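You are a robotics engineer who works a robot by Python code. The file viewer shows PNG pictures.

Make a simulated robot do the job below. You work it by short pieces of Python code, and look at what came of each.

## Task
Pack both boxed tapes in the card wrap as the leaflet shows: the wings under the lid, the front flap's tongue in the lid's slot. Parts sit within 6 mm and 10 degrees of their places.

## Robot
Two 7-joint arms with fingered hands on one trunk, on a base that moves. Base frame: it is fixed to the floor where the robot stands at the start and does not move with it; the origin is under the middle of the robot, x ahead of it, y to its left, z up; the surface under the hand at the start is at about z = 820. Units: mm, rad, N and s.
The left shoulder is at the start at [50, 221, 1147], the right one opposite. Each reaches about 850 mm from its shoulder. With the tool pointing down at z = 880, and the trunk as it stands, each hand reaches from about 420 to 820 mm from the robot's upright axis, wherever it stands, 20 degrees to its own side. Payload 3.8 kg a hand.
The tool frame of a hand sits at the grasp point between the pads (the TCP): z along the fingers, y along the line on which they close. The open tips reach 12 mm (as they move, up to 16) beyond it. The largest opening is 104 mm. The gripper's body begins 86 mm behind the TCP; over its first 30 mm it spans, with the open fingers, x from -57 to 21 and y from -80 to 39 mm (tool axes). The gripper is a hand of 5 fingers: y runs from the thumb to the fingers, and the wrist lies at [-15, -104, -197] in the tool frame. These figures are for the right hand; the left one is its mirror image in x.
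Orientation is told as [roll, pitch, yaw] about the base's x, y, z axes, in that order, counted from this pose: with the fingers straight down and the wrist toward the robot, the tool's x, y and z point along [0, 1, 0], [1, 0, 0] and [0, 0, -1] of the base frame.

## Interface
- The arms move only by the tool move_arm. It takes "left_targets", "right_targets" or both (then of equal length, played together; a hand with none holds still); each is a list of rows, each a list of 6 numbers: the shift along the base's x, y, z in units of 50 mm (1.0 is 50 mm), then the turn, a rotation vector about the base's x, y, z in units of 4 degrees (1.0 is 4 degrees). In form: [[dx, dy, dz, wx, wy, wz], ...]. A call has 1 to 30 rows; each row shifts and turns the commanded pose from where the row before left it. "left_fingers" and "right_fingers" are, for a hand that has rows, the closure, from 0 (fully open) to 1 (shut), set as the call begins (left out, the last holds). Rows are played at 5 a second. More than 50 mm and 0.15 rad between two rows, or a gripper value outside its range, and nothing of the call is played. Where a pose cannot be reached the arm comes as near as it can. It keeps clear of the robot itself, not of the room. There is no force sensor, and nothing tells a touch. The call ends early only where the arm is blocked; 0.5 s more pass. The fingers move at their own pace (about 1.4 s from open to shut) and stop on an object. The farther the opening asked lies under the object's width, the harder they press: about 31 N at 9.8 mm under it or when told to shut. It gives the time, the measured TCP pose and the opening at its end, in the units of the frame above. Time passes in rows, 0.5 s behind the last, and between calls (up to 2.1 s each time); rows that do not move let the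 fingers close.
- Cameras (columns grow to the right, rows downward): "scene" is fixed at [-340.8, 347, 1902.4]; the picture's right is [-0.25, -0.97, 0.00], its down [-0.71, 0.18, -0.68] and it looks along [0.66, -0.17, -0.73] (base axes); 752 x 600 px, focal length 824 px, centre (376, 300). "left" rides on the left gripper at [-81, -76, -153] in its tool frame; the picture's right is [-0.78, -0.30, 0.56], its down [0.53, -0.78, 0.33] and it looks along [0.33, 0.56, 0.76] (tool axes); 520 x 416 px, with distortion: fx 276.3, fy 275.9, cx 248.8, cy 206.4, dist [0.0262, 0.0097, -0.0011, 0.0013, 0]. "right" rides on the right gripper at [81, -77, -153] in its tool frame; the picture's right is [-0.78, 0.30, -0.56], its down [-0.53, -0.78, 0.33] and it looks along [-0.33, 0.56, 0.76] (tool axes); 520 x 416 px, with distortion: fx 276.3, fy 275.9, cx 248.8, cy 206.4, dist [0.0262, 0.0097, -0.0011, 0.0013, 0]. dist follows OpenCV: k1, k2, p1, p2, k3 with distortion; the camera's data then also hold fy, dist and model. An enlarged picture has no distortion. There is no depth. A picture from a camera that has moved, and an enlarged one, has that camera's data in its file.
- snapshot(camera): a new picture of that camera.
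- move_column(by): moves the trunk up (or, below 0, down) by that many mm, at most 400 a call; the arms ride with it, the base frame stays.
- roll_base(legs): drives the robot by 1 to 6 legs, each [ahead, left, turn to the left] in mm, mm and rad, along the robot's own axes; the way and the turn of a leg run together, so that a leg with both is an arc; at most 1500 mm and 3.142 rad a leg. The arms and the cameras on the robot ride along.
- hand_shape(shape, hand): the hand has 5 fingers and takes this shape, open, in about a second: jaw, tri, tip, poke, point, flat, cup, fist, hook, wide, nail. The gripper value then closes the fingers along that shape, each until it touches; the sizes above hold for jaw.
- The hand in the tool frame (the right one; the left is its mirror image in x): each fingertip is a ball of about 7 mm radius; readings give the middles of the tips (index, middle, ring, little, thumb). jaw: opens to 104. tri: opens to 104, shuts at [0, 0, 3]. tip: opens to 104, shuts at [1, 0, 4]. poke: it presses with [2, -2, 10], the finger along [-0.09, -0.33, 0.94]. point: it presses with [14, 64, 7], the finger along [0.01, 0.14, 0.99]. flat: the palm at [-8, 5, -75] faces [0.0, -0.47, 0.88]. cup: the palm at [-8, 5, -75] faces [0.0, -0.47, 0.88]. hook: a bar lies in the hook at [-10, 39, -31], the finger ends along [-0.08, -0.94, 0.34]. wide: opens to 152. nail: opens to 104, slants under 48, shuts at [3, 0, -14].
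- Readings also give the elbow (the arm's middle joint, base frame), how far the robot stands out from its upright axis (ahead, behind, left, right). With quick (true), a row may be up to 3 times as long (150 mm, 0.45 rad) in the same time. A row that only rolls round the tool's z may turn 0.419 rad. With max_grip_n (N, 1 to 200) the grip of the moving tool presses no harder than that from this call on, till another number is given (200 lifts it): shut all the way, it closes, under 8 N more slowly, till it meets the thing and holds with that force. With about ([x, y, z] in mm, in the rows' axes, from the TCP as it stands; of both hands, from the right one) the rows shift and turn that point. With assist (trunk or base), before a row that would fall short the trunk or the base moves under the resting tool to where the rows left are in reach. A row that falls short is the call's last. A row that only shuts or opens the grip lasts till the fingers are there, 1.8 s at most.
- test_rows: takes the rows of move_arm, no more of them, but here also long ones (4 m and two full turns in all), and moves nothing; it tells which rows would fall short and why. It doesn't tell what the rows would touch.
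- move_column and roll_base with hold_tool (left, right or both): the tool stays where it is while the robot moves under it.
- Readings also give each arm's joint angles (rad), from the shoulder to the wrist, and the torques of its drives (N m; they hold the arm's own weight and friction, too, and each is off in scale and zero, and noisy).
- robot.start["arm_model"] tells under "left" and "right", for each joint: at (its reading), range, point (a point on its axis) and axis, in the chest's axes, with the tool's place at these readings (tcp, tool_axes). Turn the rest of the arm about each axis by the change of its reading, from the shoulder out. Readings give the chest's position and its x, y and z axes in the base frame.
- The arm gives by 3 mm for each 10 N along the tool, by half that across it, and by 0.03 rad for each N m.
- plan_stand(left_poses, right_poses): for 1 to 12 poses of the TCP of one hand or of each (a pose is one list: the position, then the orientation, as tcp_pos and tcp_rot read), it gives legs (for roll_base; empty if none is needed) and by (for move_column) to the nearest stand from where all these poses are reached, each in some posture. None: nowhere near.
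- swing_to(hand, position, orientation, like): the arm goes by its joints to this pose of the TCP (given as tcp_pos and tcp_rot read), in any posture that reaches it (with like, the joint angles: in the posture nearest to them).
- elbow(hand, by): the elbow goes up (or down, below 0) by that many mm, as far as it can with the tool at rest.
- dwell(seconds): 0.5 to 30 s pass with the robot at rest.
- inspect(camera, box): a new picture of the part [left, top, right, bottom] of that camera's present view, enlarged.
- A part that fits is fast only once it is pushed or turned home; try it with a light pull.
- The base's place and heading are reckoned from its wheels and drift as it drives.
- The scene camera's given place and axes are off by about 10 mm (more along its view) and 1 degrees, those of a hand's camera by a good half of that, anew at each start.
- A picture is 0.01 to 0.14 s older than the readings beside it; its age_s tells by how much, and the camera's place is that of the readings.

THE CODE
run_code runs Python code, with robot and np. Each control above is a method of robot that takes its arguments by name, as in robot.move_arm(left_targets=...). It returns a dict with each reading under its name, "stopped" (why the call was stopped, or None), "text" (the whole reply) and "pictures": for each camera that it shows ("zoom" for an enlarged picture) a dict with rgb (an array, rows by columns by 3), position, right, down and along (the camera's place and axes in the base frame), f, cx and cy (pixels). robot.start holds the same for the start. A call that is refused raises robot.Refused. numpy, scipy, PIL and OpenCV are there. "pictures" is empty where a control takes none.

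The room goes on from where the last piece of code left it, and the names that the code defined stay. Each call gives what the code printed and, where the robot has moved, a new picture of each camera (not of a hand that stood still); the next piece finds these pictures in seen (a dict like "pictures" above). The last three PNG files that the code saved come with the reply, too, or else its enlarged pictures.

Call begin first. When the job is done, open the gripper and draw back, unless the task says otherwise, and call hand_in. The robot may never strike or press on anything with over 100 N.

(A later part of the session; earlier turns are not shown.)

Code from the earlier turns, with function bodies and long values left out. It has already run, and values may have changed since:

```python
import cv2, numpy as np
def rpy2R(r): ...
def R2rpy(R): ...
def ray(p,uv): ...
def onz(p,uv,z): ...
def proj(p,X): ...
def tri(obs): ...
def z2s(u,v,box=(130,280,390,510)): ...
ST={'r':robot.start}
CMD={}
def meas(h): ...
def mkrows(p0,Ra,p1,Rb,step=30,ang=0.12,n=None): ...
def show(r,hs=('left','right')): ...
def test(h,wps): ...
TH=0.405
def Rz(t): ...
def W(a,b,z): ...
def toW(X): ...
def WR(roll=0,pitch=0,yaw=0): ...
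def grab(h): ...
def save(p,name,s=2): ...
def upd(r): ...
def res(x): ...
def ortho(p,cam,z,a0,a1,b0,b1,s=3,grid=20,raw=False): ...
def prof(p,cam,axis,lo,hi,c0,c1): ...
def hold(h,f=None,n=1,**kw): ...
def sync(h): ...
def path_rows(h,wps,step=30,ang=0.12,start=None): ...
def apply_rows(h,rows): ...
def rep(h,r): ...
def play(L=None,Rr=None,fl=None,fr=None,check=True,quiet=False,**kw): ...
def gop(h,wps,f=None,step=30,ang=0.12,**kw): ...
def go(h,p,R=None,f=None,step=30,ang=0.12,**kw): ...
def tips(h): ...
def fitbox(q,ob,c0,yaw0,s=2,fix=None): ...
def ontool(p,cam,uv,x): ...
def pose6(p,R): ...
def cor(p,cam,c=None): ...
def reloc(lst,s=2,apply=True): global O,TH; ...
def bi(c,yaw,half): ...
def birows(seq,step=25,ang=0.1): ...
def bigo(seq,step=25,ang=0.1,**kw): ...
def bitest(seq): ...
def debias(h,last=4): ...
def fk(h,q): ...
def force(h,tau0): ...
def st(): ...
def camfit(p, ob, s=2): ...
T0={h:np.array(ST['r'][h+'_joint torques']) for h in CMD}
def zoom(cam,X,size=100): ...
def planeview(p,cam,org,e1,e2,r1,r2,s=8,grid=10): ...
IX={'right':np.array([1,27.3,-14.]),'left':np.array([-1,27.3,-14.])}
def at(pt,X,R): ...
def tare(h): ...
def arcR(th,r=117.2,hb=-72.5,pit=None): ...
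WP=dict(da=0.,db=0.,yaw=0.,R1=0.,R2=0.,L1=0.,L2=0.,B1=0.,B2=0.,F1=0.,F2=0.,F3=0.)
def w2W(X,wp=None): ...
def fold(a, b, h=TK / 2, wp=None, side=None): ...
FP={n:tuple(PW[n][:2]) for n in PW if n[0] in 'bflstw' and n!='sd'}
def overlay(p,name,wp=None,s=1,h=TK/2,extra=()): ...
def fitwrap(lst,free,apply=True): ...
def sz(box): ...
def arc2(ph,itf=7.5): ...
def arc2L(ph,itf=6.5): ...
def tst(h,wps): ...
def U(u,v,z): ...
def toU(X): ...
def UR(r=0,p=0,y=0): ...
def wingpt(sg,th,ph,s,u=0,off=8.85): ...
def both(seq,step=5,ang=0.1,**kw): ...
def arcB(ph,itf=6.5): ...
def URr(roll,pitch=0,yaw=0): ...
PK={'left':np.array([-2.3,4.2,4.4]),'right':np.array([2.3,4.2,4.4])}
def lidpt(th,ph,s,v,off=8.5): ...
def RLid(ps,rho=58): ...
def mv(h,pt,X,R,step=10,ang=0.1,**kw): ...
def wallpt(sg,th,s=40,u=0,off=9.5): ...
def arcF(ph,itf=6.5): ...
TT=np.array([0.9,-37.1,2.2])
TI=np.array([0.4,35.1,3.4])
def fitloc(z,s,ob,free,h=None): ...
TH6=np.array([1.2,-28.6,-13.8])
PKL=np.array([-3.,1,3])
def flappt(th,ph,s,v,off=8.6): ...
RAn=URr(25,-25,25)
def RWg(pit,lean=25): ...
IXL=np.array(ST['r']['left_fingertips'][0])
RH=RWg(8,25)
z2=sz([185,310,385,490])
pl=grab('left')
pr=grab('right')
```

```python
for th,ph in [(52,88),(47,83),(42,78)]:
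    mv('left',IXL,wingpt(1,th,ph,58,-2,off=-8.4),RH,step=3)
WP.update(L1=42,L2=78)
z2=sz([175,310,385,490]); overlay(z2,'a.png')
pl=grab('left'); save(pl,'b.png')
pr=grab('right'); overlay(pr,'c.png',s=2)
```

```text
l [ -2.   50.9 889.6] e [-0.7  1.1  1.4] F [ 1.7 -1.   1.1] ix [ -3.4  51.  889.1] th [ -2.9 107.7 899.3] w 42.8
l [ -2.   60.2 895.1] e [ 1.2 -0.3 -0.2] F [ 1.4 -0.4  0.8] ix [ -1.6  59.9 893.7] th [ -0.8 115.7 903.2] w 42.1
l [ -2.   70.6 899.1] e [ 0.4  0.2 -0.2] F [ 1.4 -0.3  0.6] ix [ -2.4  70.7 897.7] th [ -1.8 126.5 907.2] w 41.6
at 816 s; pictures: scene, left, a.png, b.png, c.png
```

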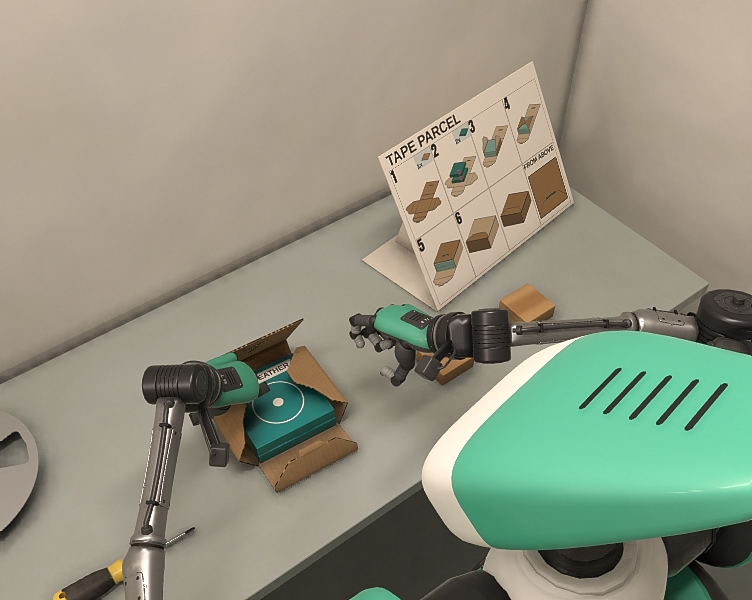

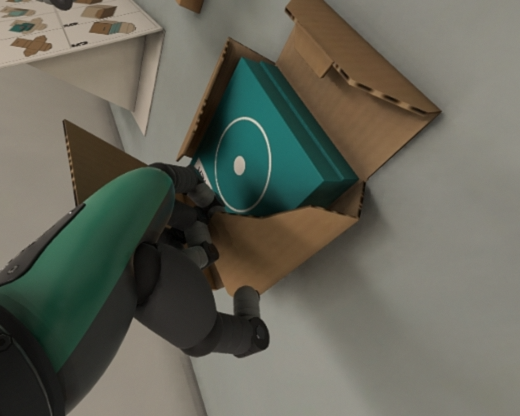

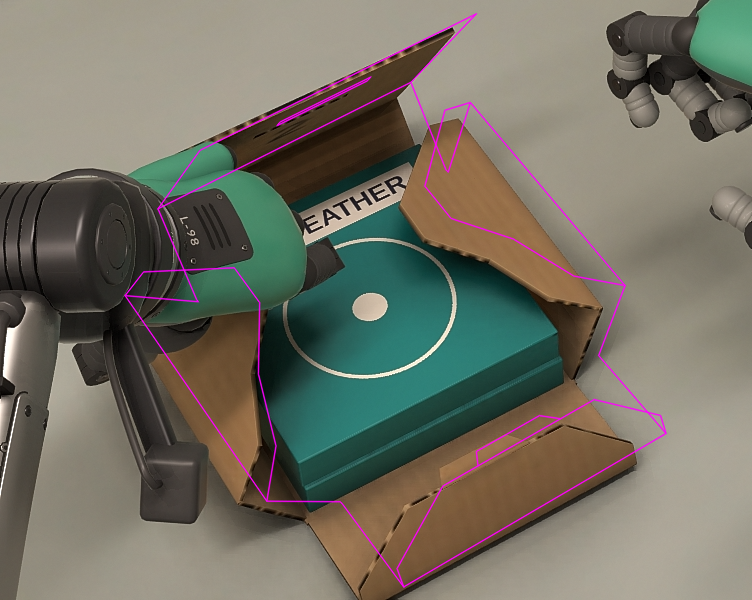

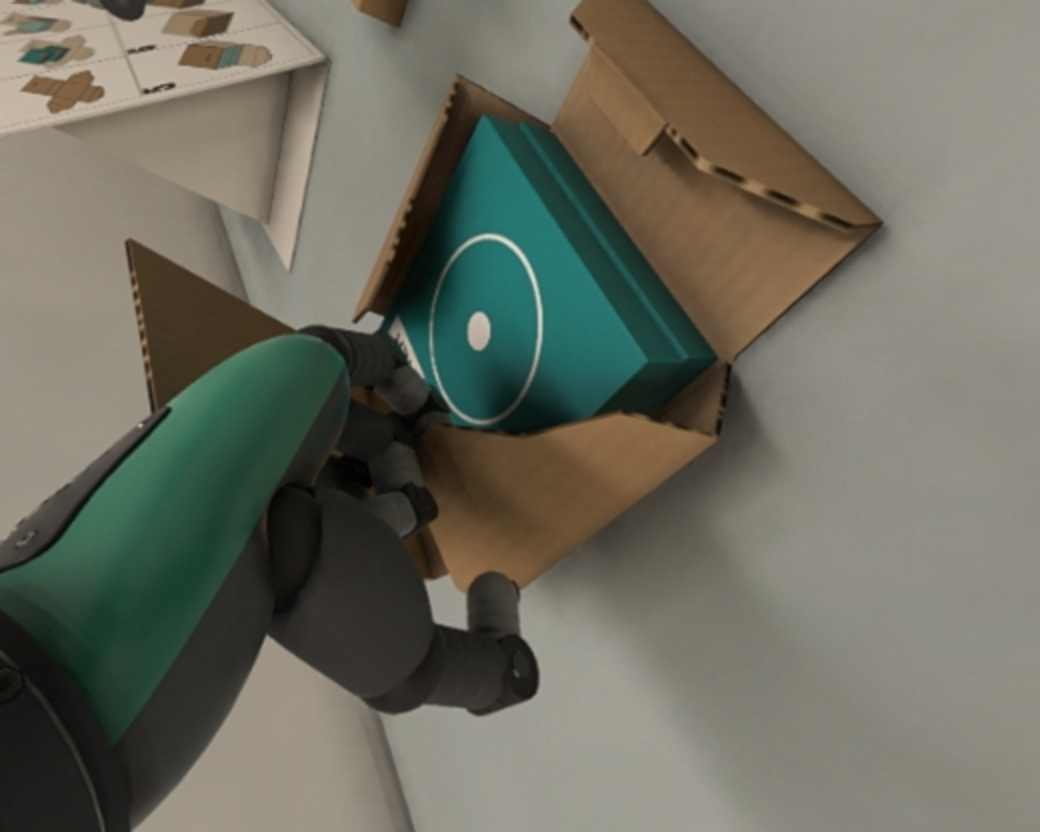

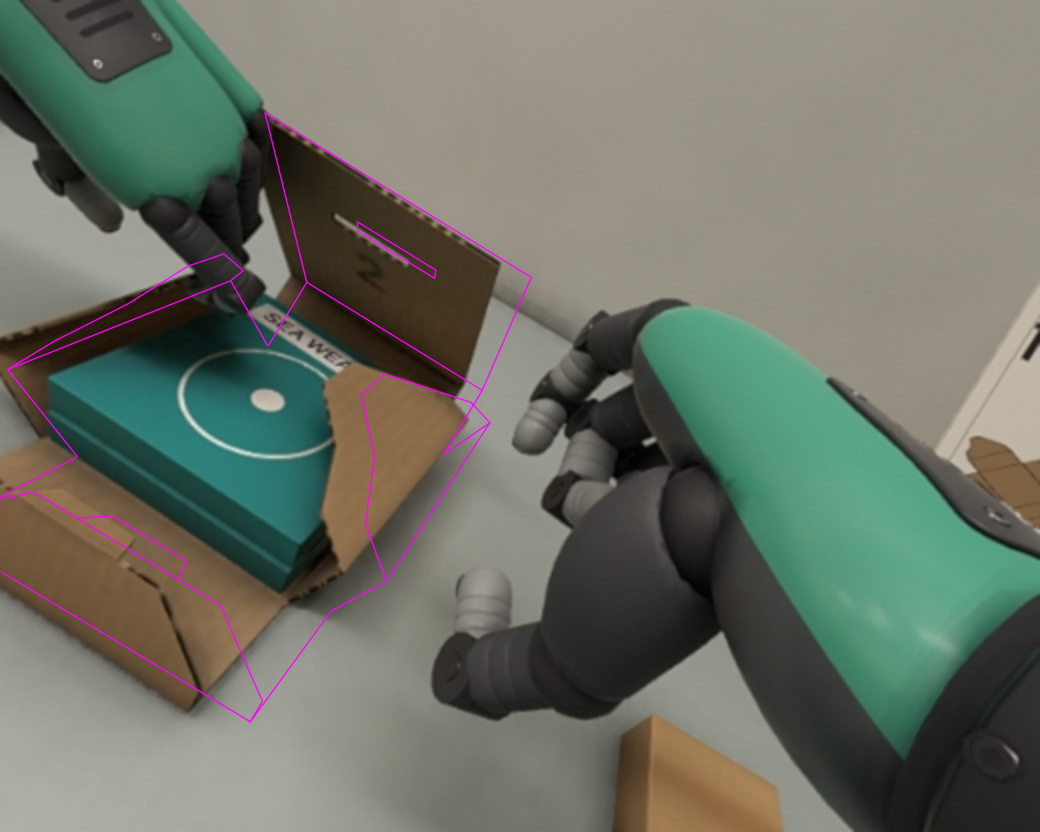

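```python
WP.update(L1=54,L2=88,db=-15)
fitwrap([(z2,1,{'bNL':(305,521),'bNR':(574,379),'wL_f-':(240,505),'wR_f-':(602,308),'wR_cF-':(458,118),'f_cR2-':(636,466),'f_c-':(411,511),'f_b-':(571,425),'lidR-':(452,28),'wR_c-':(425,243)}),
 (pl,2,{'bNL':(731,362),'bNR':(552,130),'wL_f-':(717,436),'wL_e-':(622,412),'wL_d-':(527,435),'f_cL2-':(882,224),'wR_f-':(458,74),'lidR':(130,240)}),
 (pr,2,{'bNL':(50,437),'bNR':(289,603),'wR_f-':(343,572),'wR_cF-':(468,419),'f_cR2-':(192,710),'lidR':(497,268)})],
 ['da','db','yaw','F1','F2','L1','L2','B1','B2','R1','R2'])
overlay(z2,'a.png'); overlay(pl,'b.png',s=2)
print([toU(t).round(1) for t in tips('left')[[0,4]]], toU(fold(*FP['wL_c'],0)).round(1), toU(fold(*FP['wR_c'],0)).round(1))
```

```text
{'da': -20.4, 'db': -17.5, 'yaw': -4.3, 'F1': 4.8, 'F2': 99.7, 'L1': 53.6, 'L2': 82.8, 'B1': 52.9, 'B2': 68.9, 'R1': 70.7, 'R2': 81.7} res mm [ 0.4 -0.3  0.3  0.6 -0.6  0.7  0.2  1.4 -0.1  1.1  0.9 -1.1 -0.8  0.5 -1.9  1.9  0.2  0.2 -1.3 -0.7 -1.6 -0.  -1.2 -2.   0.1  0.7 -0.2 -0.2 -1.2 -0.3 -0.9
 -0.4  0.8  0.6  1.1 -0.7 -3.6 -0.4  1.9 -1.1  1.1 -0.2  1.8 -0.2  0.2 -0.   1.7 -1. ]
[array([ -2. ,  55.7, 897.7]), array([ -3.6, 111.5, 907.2])] [-12.2  49.7 907.1] [-11.9 -25.6 898.3]
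at 816 s; pictures: a.png, b.png
```

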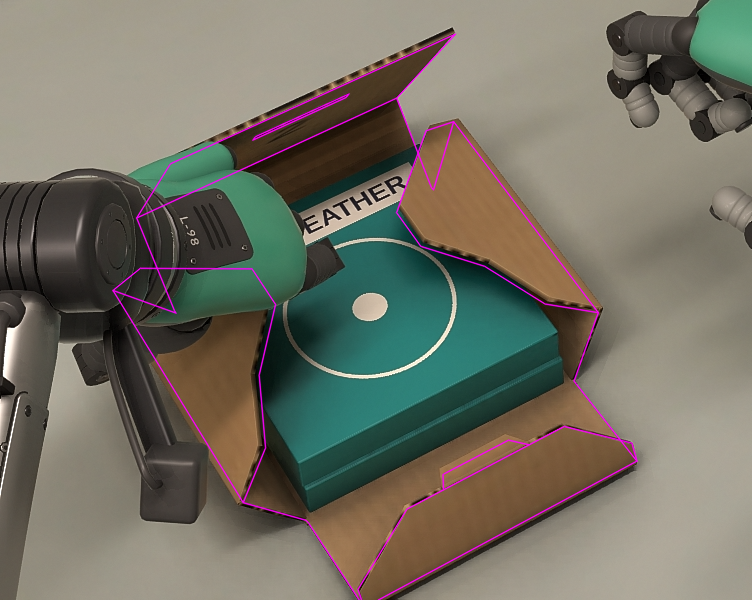

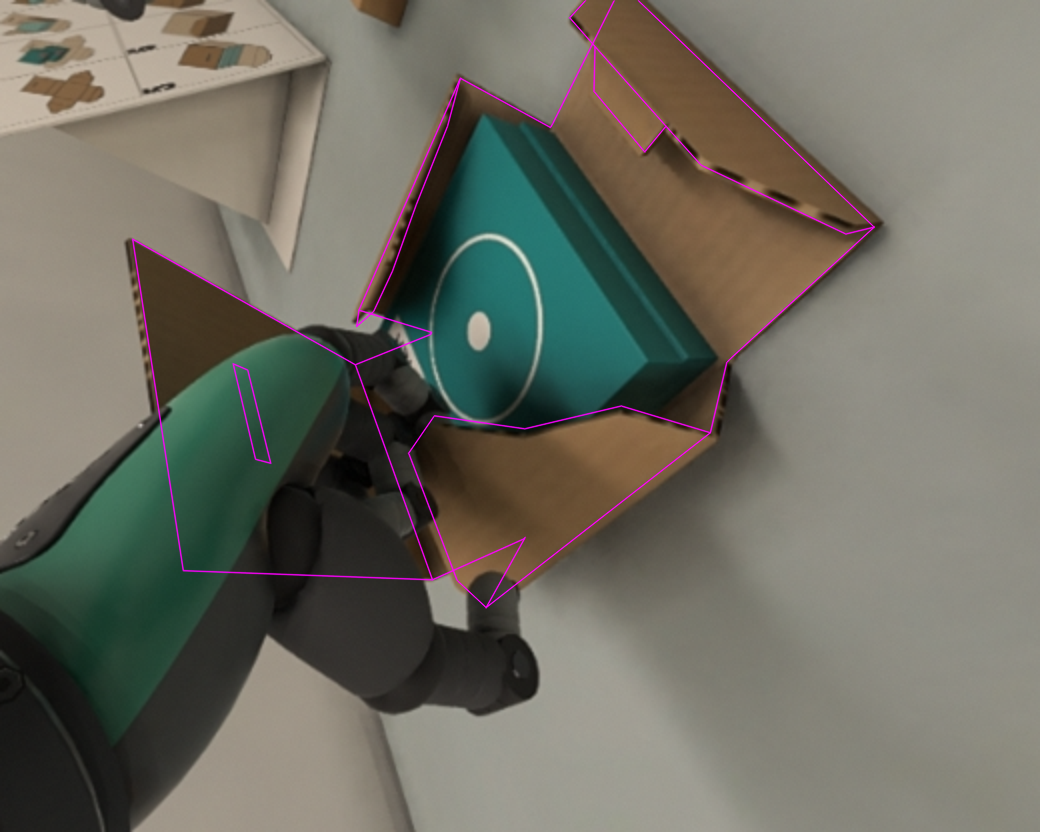

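```python
upd(robot.hand_shape(shape='poke',hand='right')); hold('right',1,3); print(ST['r']['right_fingertips'])
PKR=np.array(ST['r']['right_fingertips'][0])
RAn=UR(10,-30,0)
mv('right',PKR,U(-75,-45,930),RAn,step=20)
mv('right',PKR,U(-52,-14,895),RAn,step=12)
mv('right',PKR,U(-52,-14,876),RAn,step=6); debias('right',2); tare('right')
z2=sz([175,310,405,500]); save(z2,'c.png',1)
mv('right',PKR,U(-52,-14,868),RAn,step=3)
mv('right',PKR,U(-52,-14,861),RAn,step=3)
z2=sz([175,310,405,500]); overlay(z2,'a.png')
pl=grab('left'); save(pl,'b.png')
```

```text
[[2.1, -0.9, 2.4], [-8.1, -3.2, -46.3], [-25.6, -6.7, -54.8], [-36.4, -8.0, -61.2], [6.3, -3.1, -40.5]]
r [-75. -45. 930.] e [-0.9 -2.1  0.6] F [-6.6 -3.2 -1.6] ix [-75.8 -47.2 930.6] th [-99.3 -50.4 966.7] w 0.0
r [-52. -14. 895.] e [-0.8 -1.9  0. ] F [-6.  -2.5  0.2] ix [-52.7 -15.9 895. ] th [-76.1 -19.2 931.1] w 0.0
r [-52. -14. 876.] e [-0.6 -3.2 -0.8] F [-6.8 -2.3  0.5] ix [-52.4 -17.2 875.2] th [-75.8 -20.5 911.3] w 0.0
r [-52. -14. 868.] e [ 0.4 -1.8  0.3] F [-1.  -0.2 -0.4] ix [-51.5 -15.8 868.3] th [-74.9 -19.2 904.4] w 0.0
r [-52. -14. 861.] e [-1.2  0.3  5.9] F [ 0.5 -0.  -9.3] ix [-51.2 -13.8 867.4] th [-77.  -17.3 902.8] w 0.0
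at 824 s; pictures: scene, right, c.png, a.png, b.png
```

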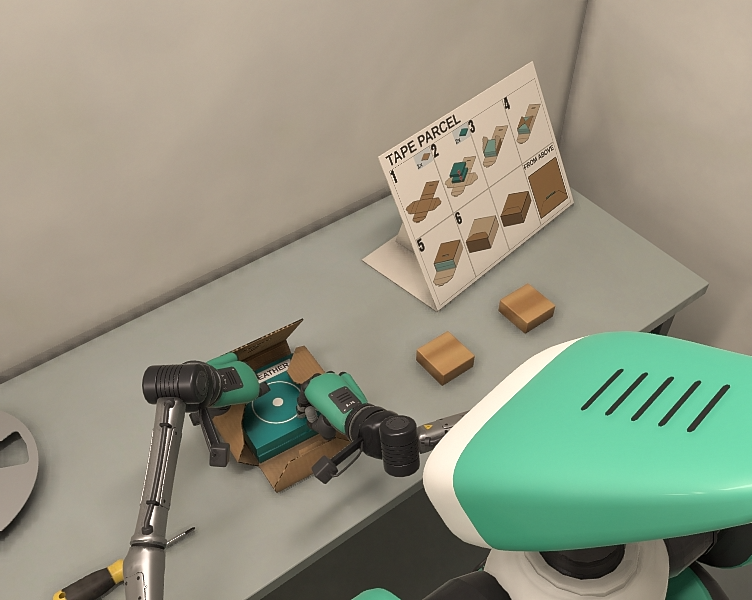

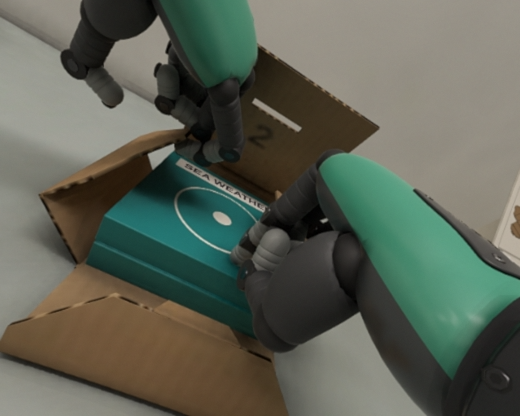

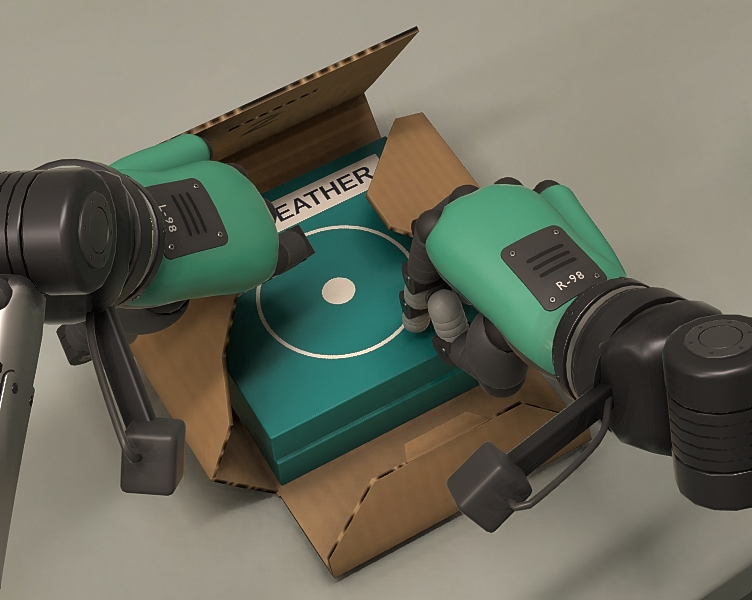

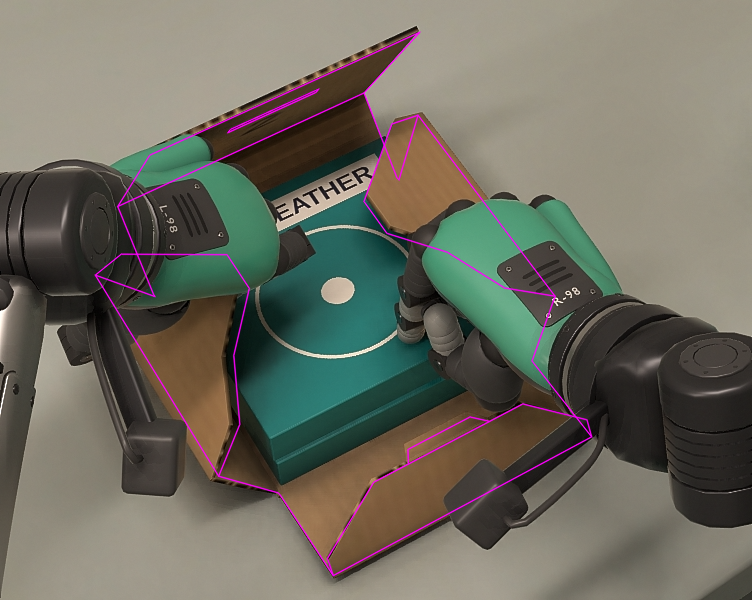

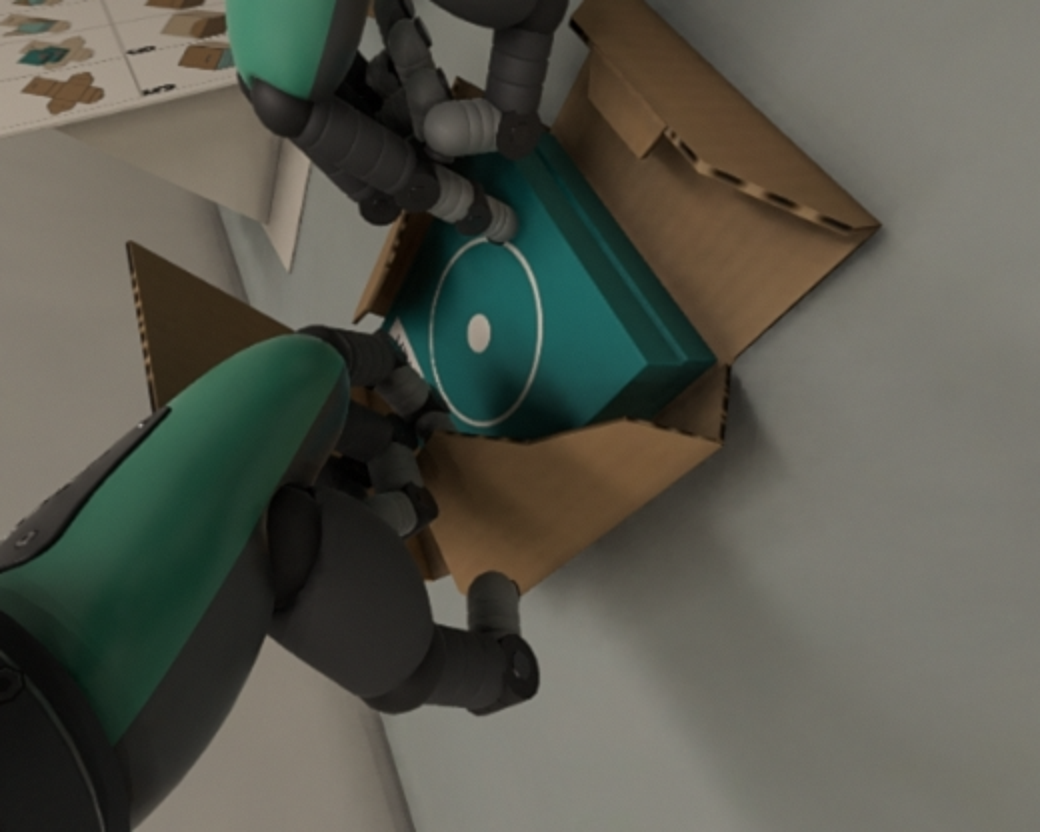

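```python
mv('right',PKR,U(-52,-14,856),RAn,step=3)
RH2=RWg(12,25)
mv('left',IXL,U(-1,63,899),RH2,step=3,ang=0.04); tare('left')
hold('left',1,5,max_grip_n=18)
t=tips('left'); print([toU(x).round(1) for x in t[[0,4]]],ST['r']['left_gripper_width'],ST['r']['left_fingertips'],force('left',T0['left']))
WP.update(L1=39,L2=70)
z2=sz([165,310,395,500]); overlay(z2,'a.png')
pl=grab('left'); save(pl,'b.png')
pr=grab('right'); save(pr,'c.png')
```

```text
r [-52. -14. 856.] e [-2.4  0.6 11.2] F [  0.3  -0.1 -15.8] ix [-49.5 -13.5 868.1] th [-78.4 -17.  902.9] w 0.0
l [ -1.  63. 899.] e [ 1.4 -1.1 -1.2] F [1.  0.6 1. ] ix [  0.8  61.8 897.3] th [  0.6 117.  910.1] w 42.3
[array([ -5.2,  82.2, 901.7]), array([ -4.8,  95.1, 905.6])] 2.1 [[-3.6, 7.7, -14.7], [9.1, -2.3, -59.2], [25.9, -4.1, -64.9], [37.1, -6.1, -71.0], [-2.8, -5.7, -15.6]] [ 4.53 -1.14 -1.02]
at 830 s; pictures: scene, left, a.png, b.png, c.png
```

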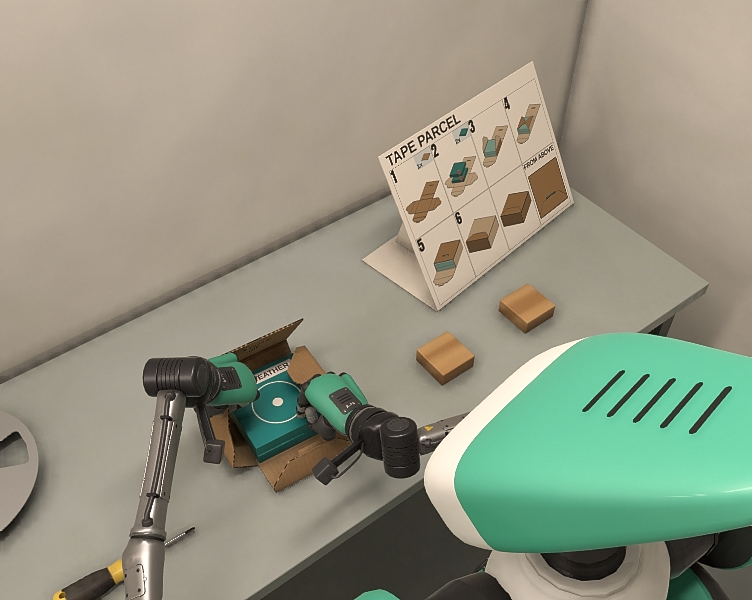

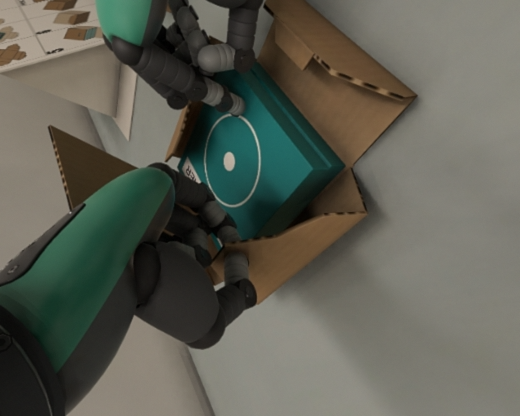

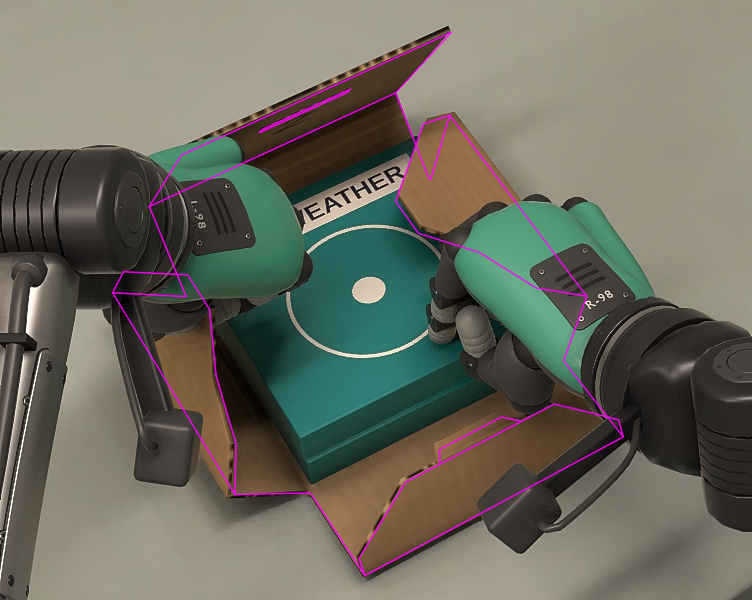

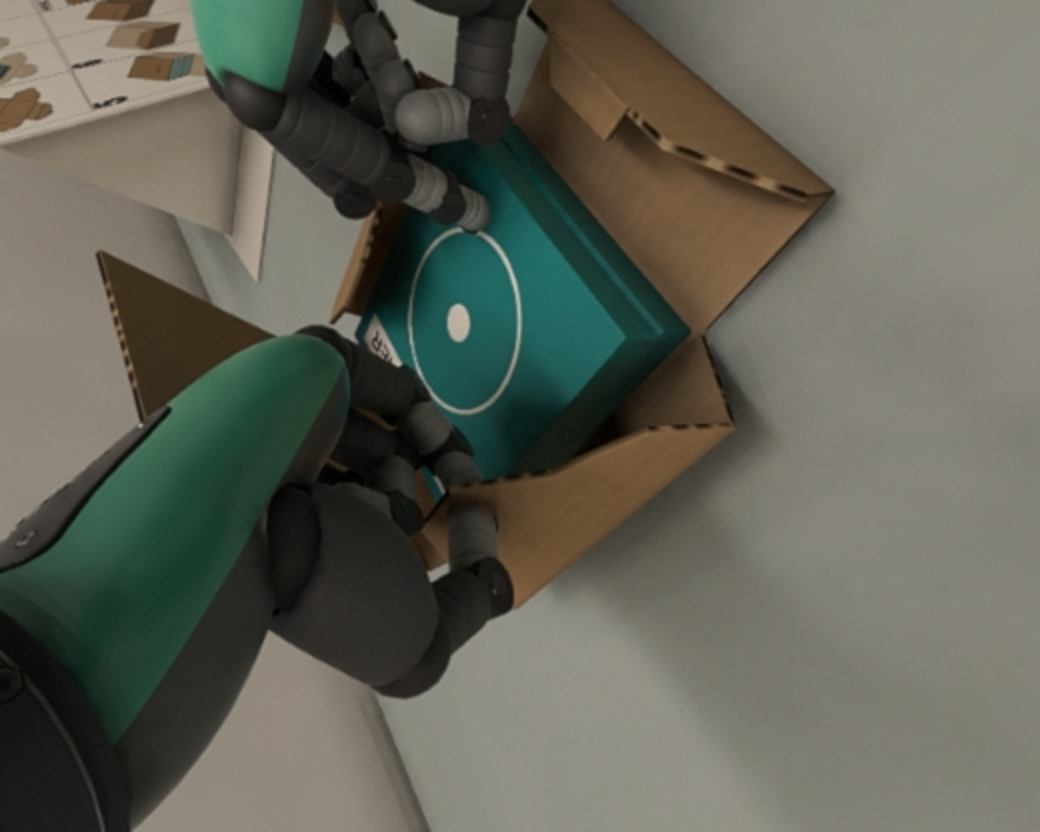

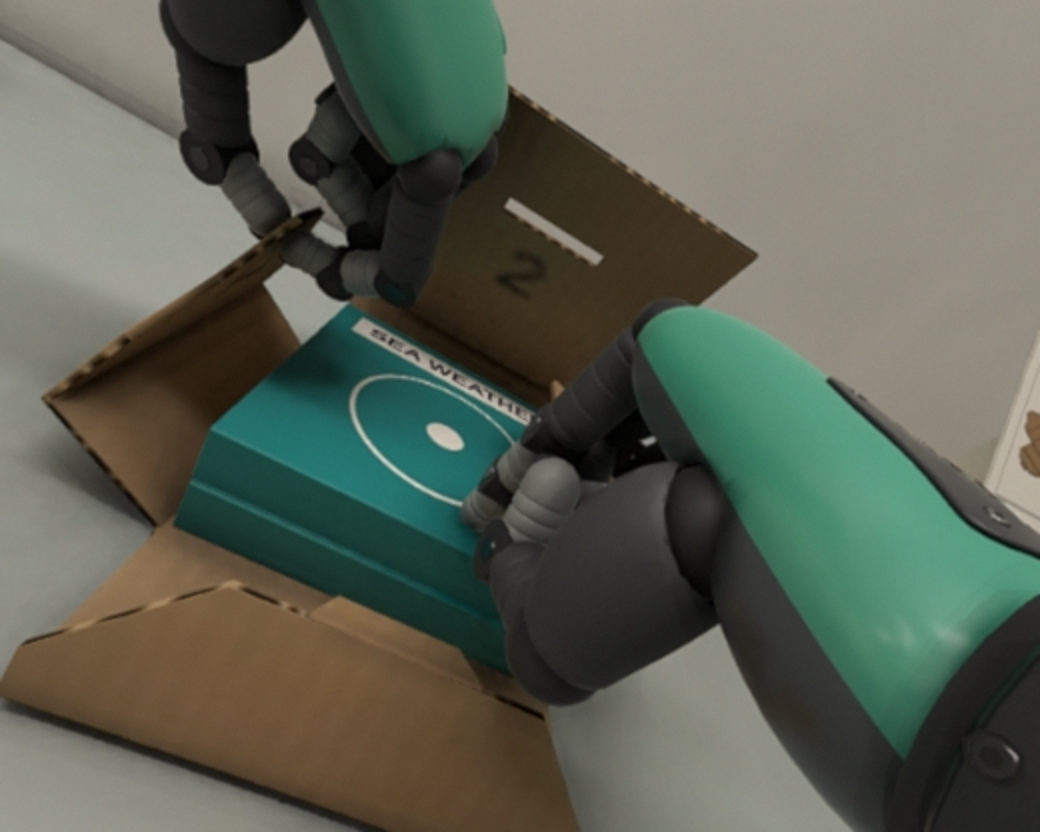

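```python
print(WP)
z=sz([185,310,395,500])
```

```text
{'da': np.float64(-20.380753443640284), 'db': np.float64(-17.53056297042356), 'yaw': np.float64(-4.276902886135242), 'R1': np.float64(70.71558528970233), 'R2': np.float64(81.74809336295277), 'L1': 39, 'L2': 70, 'B1': np.float64(52.854715339405544), 'B2': np.float64(68.92263780918263), 'F1': np.float64(4.774398439383984), 'F2': np.float64(99.65440138670198), 'F3': np.float64(93.92510929287786)}
at 830 s; pictures: 1443_zoom.png
```

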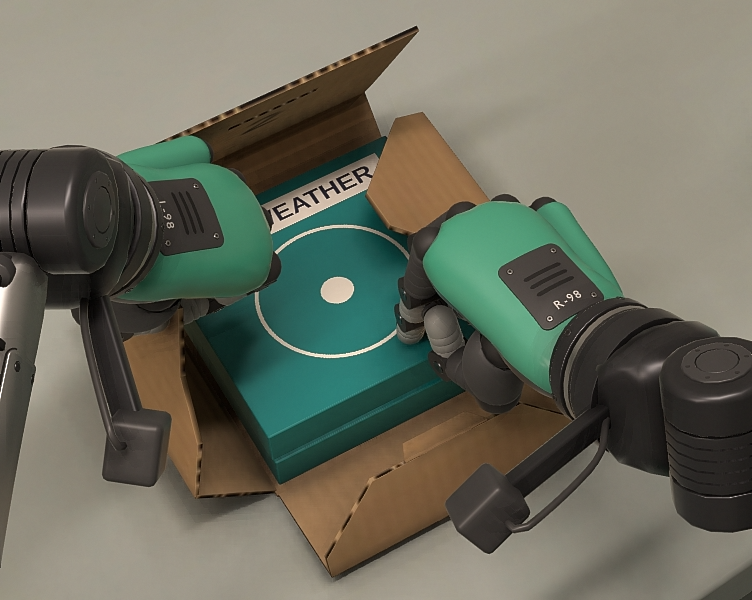

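```python
print('IXL',IXL,'PKR',PKR,'TT',TT,'TI',TI)
for h in ['left','right']:
    print(h,[toU(t).round(1) for t in tips(h)], force(h,T0[h]).round(1), ST['r'][h+'_gripper_width'])
    print(np.array(ST['r'][h+'_fingertips']))
    print('cmd',toU(toW(CMD[h][0])).round(1),'meas',toU(toW(meas(h)[0])).round(1))
p=grab('left'); overlay(p,'a.png',s=2)
```

```text
IXL [ -0.7  27.6 -14.4] PKR [ 2.1 -0.9  2.4] TT [  0.9 -37.1   2.2] TI [ 0.4 35.1  3.4]
left [array([ -5.2,  82.2, 901.7]), array([-12.7,  82.7, 948.5]), array([  0.1,  81.9, 960.9]), array([  7.6,  81.8, 971.4]), array([ -4.8,  95.1, 905.6])] [ 4.5 -1.1 -1. ] 2.1
[[ -3.6   7.7 -14.7]
 [  9.1  -2.3 -59.2]
 [ 25.9  -4.1 -64.9]
 [ 37.1  -6.1 -71. ]
 [ -2.8  -5.7 -15.6]]
cmd [  5.7  92.6 892.3] meas [  4.4  92.2 891.8]
right [array([-50.5, -13.8, 868.2]), array([-79.1, -33. , 906.1]), array([-84.9, -51.7, 908.7]), array([-88.3, -63.5, 911.8]), array([-77.4, -17.8, 903.4])] [  0.3   0.1 -15. ] 0.0
[[  2.4   1.8   3.6]
 [ -8.1  -3.2 -46.3]
 [-25.6  -6.7 -54.8]
 [-36.4  -8.  -61.2]
 [  6.3  -3.1 -40.5]]
cmd [-52.2 -16.5 858.2] meas [-53.6 -16.8 869.9]
at 830 s; pictures: a.png
```

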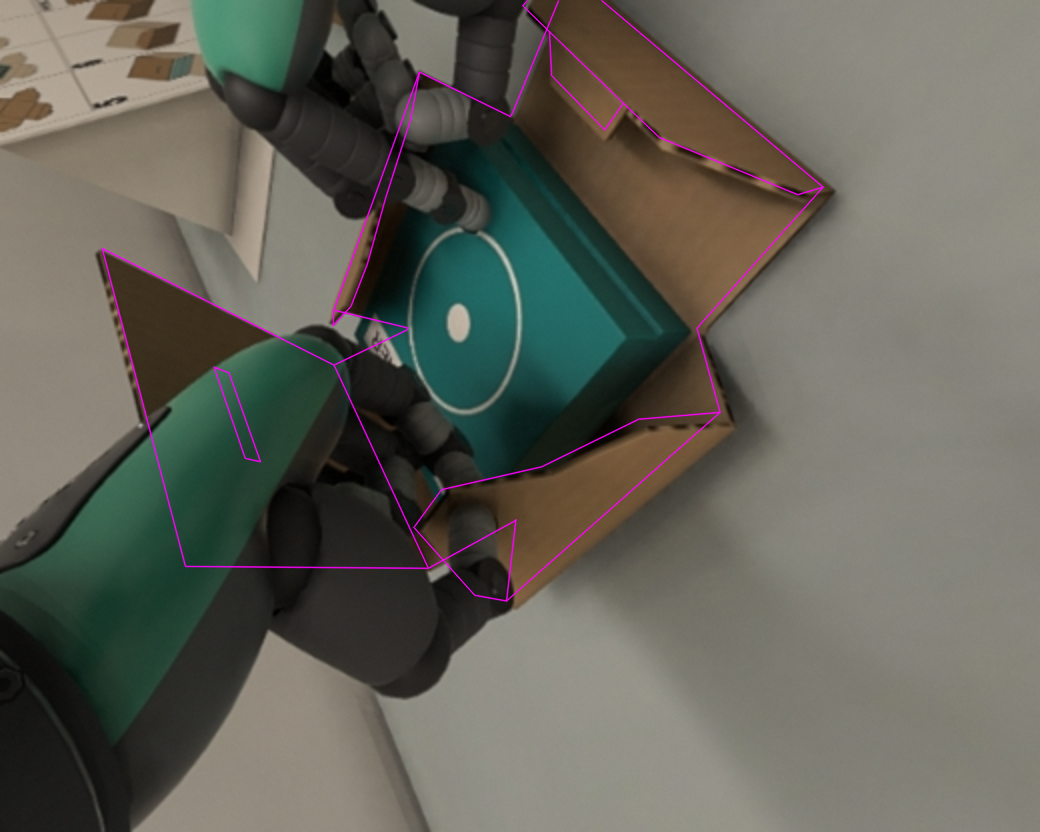

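```python
PN=np.array([-3.2,1,-15.1])
p0,R0c=CMD['left']; X0=toU(toW(p0+R0c@PN)); print(X0)
X0=np.array(X0)
for k,(dv,dz,pit) in enumerate([(4,3,9),(8,5.5,6),(11,7,3),(14,8,0)]):
    mv('left',PN,U(X0[0],X0[1]+dv,X0[2]+dz),RWg(pit,25),step=3,ang=0.04)
    if np.linalg.norm(force('left',T0['left']))>14: break
p=grab('left'); save(p,'a.png',2)
```

```text
[ -3.56  89.11 904.12]
l [ -3.6  93.1 907.1] e [-0.5 -1.8 -0.2] F [ 3.2 -0.7 -0.1] ix [ -4.2  84.7 905.3] th [ -3.9  97.8 908.5] w 1.9
l [ -3.6  97.1 909.6] e [-0.7 -0.2  0.6] F [-0.4  0.4  0.5] ix [ -4.5  90.3 909. ] th [ -4.2 103.5 911.5] w 1.4
l [ -3.6 100.1 911.1] e [-0.9  0.5 -0.6] F [-0.9 -0.1  1.4] ix [ -4.8  93.9 909.6] th [ -4.5 107.2 911.5] w 1.4
l [ -3.6 103.1 912.1] e [-0.9  1.2 -0.6] F [-2.7  1.1  0.5] ix [ -4.8  97.5 911. ] th [ -4.5 110.9 912.1] w 1.3
at 833 s; pictures: scene, left, a.png
```

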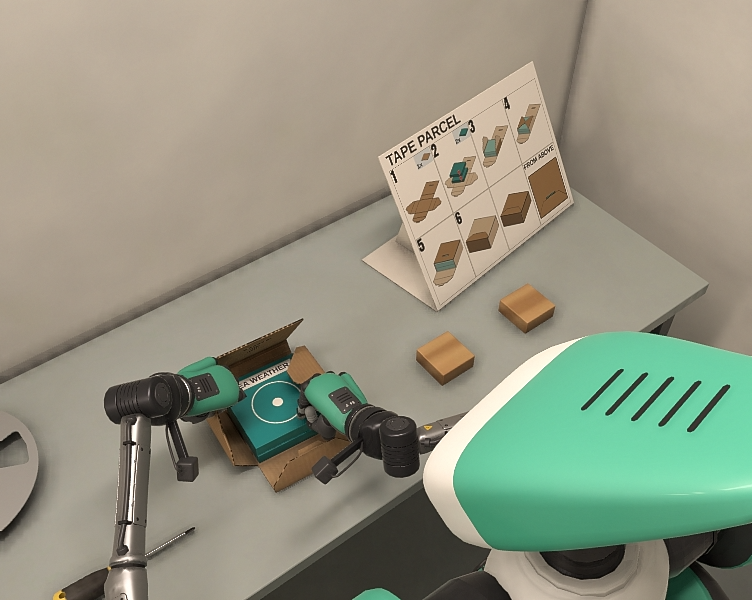

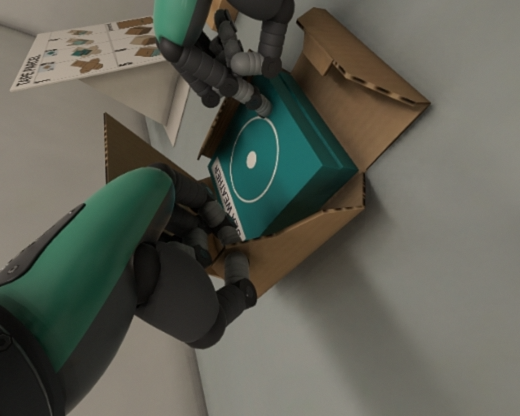

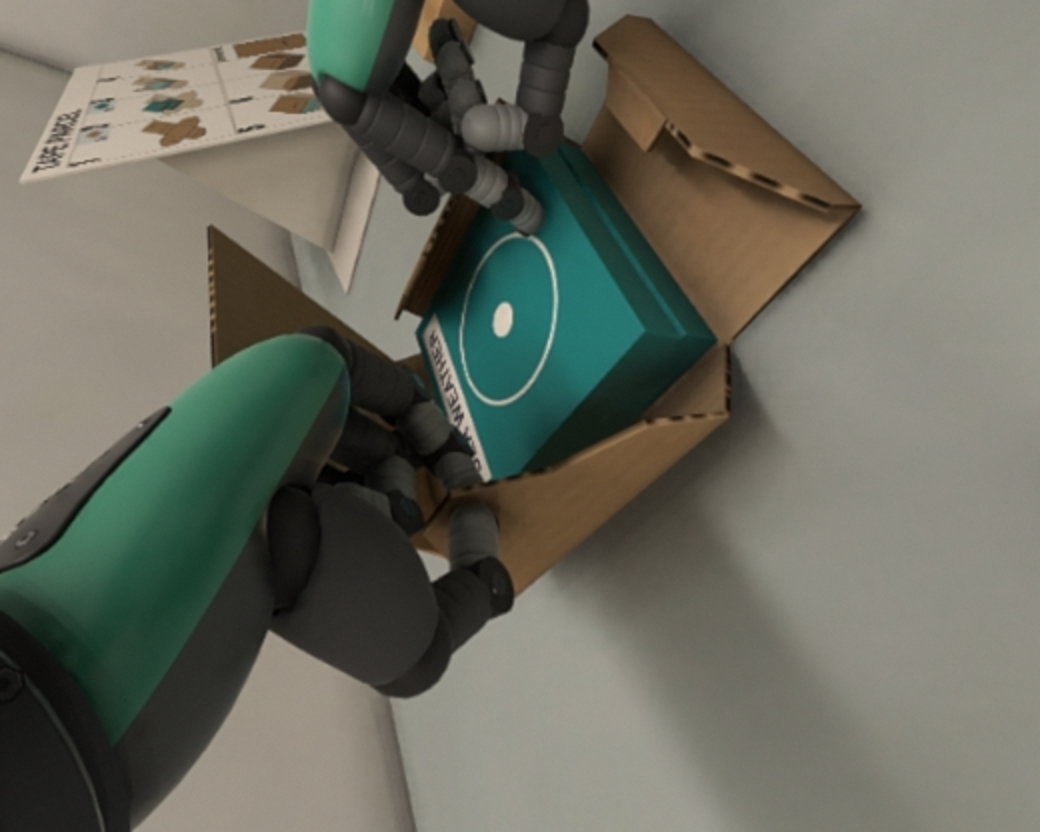

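```python
print({k:FP[k] for k in FP if k.startswith('wL')})
o=fitloc(p,2,{'wL_cF-':(728,418),'wL_b':(640,420)},['L1','L2'])
overlay(p,'a.png',wp=o,s=2)
```

```text
{'wL_a': (np.float64(67.93514180334104), np.float64(135.59587502149913)), 'wL_b': (np.float64(14.579782658773075), np.float64(185.16083377994585)), 'wL_c': (np.float64(-9.010181173831818), np.float64(185.13808395036335)), 'wL_d': (np.float64(-27.073705789587116), np.float64(158.0372722423056)), 'wL_e': (np.float64(-55.62369398205398), np.float64(140.7945668167153)), 'wL_f': (-65.8, 116.2), 'wL_cF': (72.2, 116.2)}
{'L1': -88.8, 'L2': 294.9} res mm [-74.5  60.6  11.7 -24.4]
at 833 s; pictures: a.png
```

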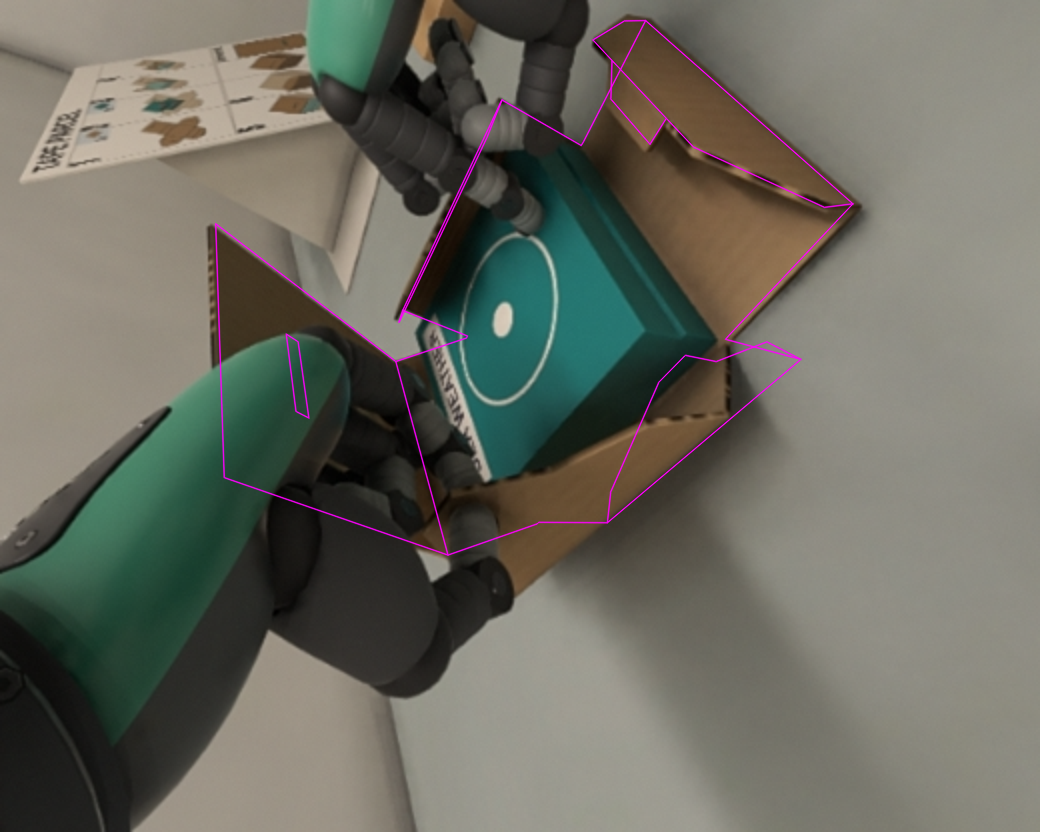

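```python
o=fitloc(p,2,{'wL_f-':(728,418),'wL_e':(642,420),'wL_d':(552,467),'wL_c':(452,491)},['L1','L2'])
overlay(p,'a.png',wp=o,s=2)
```

```text
{'L1': 40.9, 'L2': 52.0} res mm [ 0.8 -3.   1.8 -1.5  0.1 -0.6  0.5  0.4]
at 833 s; pictures: a.png
```

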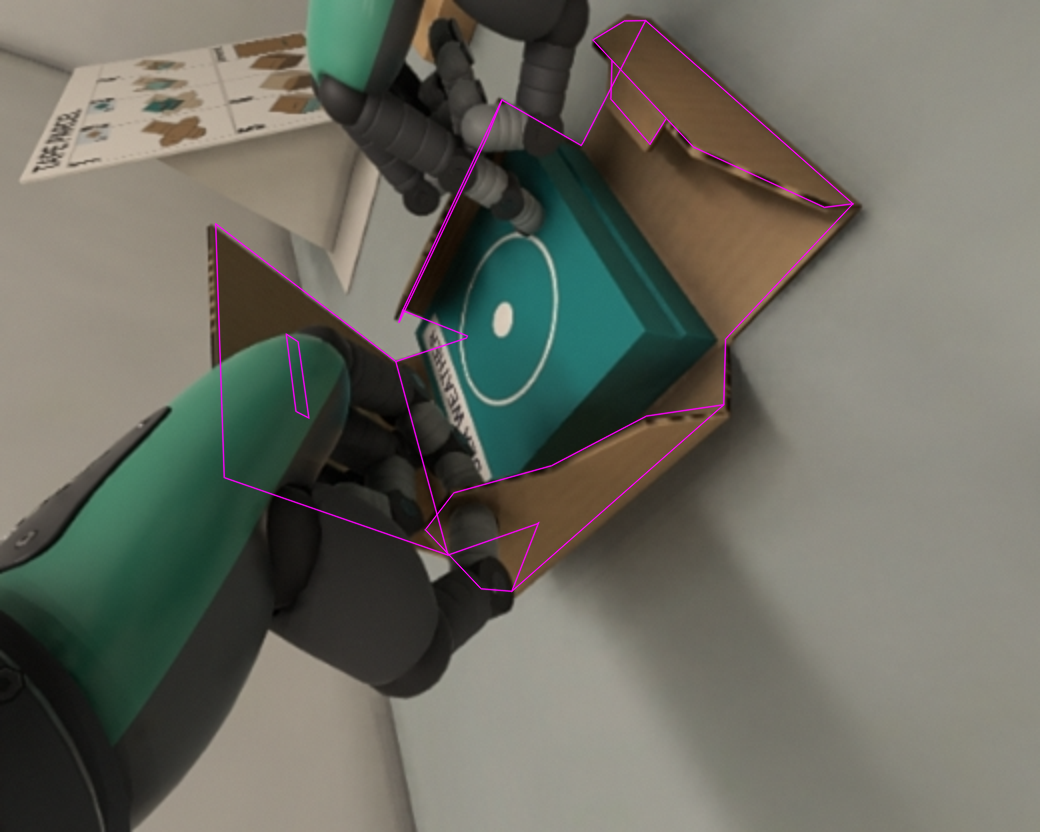

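```python
mv('left',PN,U(-3.6,101,915.5),RWg(0,25),step=2,ang=0.04)
upd(robot.dwell(seconds=2.5))
p=grab('left'); save(p,'a.png',2)
def pinchpt(th,ph,s=56): 
    X=toU(np.array(wingpt(1,th,ph,s,-3.6,0))); return X
for a in [(45,48),(50,58),(55,66)]: print(a,pinchpt(*a).round(1))
```

```text
l [ -3.6 101.  915.5] e [-0.7  1.2 -1.3] F [-1.9  0.4  1.7] ix [ -4.6  95.5 913.6] th [ -4.3 108.9 914.8] w 1.3
(45, 48) [ -3.6 102.2 910.8]
(50, 58) [ -3.6  84.8 910.9]
(55, 66) [ -3.6  69.9 908.2]
at 836 s; pictures: scene, left, a.png
```

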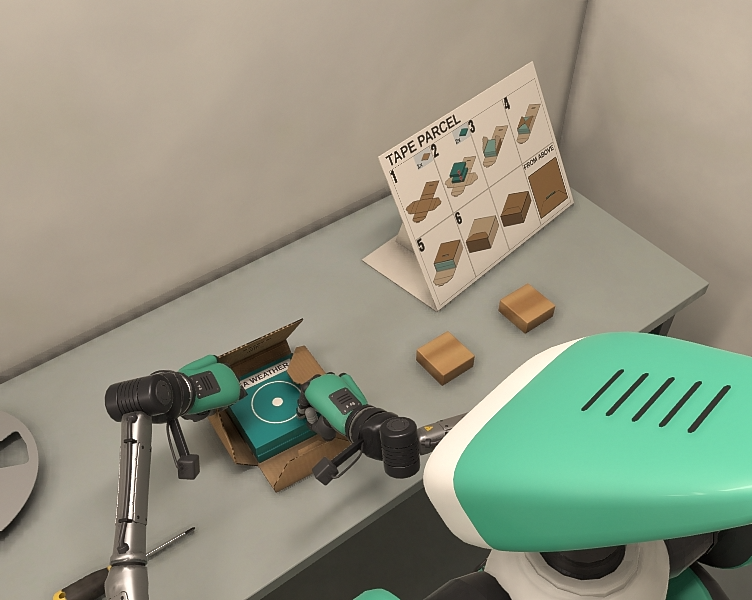

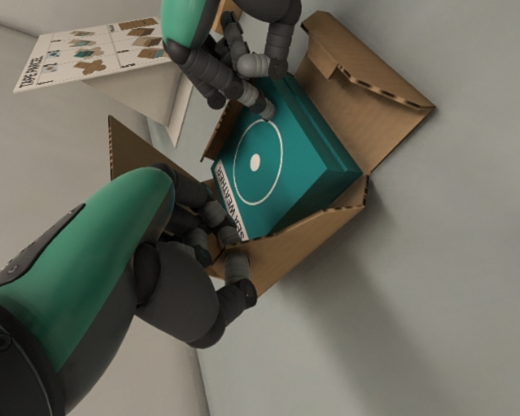

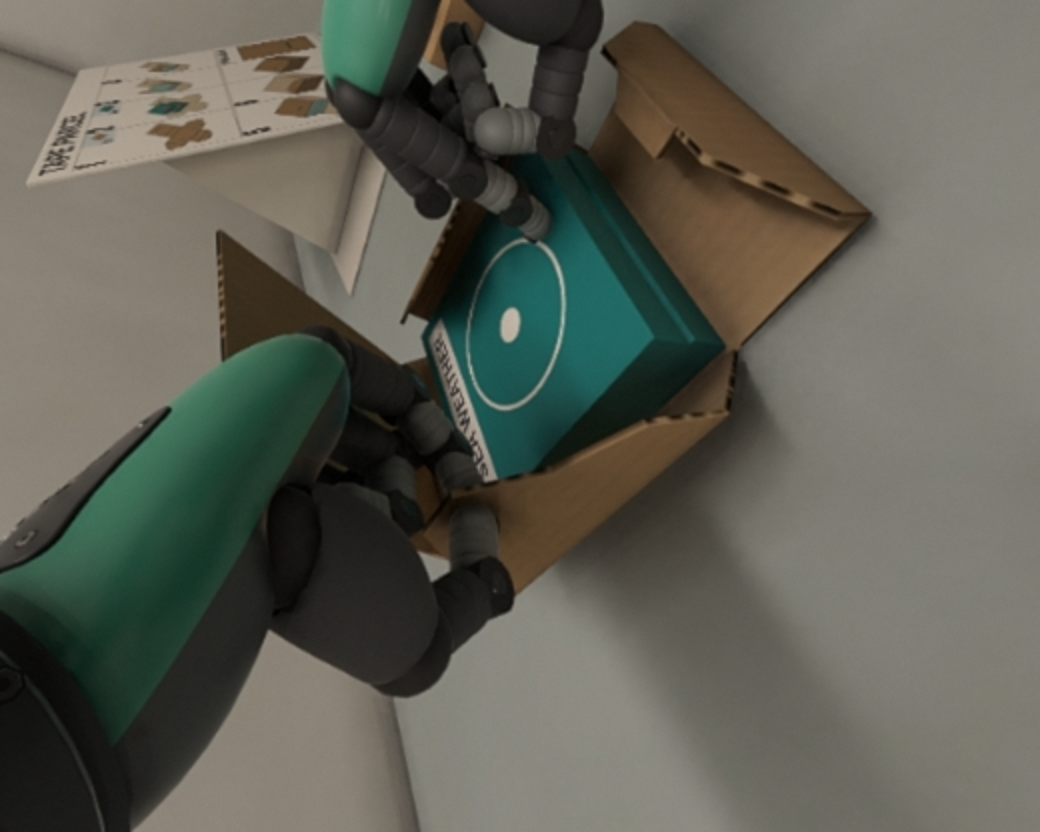

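```python
mv('left',PN,U(-3.6,93,914),RWg(6,25),step=4,ang=0.05)
mv('left',PN,U(-3.6,84,912),RWg(12,25),step=4,ang=0.05)
hold('left',0.6,4)
print([toU(t).round(1) for t in tips('left')])
p=grab('left'); save(p,'a.png',2)
```

```text
l [ -3.6  93.  914. ] e [-0.4 -0.2  1.6] F [-0.6  0.2  0.6] ix [ -4.2  86.2 914.3] th [ -3.9  99.4 916.8] w 1.0
l [ -3.6  84.  912. ] e [-0.9 -0.8 -0.1] F [ 1.1 -1.6 -1.7] ix [ -4.7  76.7 910. ] th [ -4.4  89.6 913.8] w 1.4
[array([ -2.1,  56.5, 906.8]), array([ -7.8,  81.9, 945.9]), array([  4.4,  82.3, 960.5]), array([ 11.1,  80.3, 971.8]), array([ -3.9, 112.2, 918. ])]
at 840 s; pictures: scene, left, a.png
```

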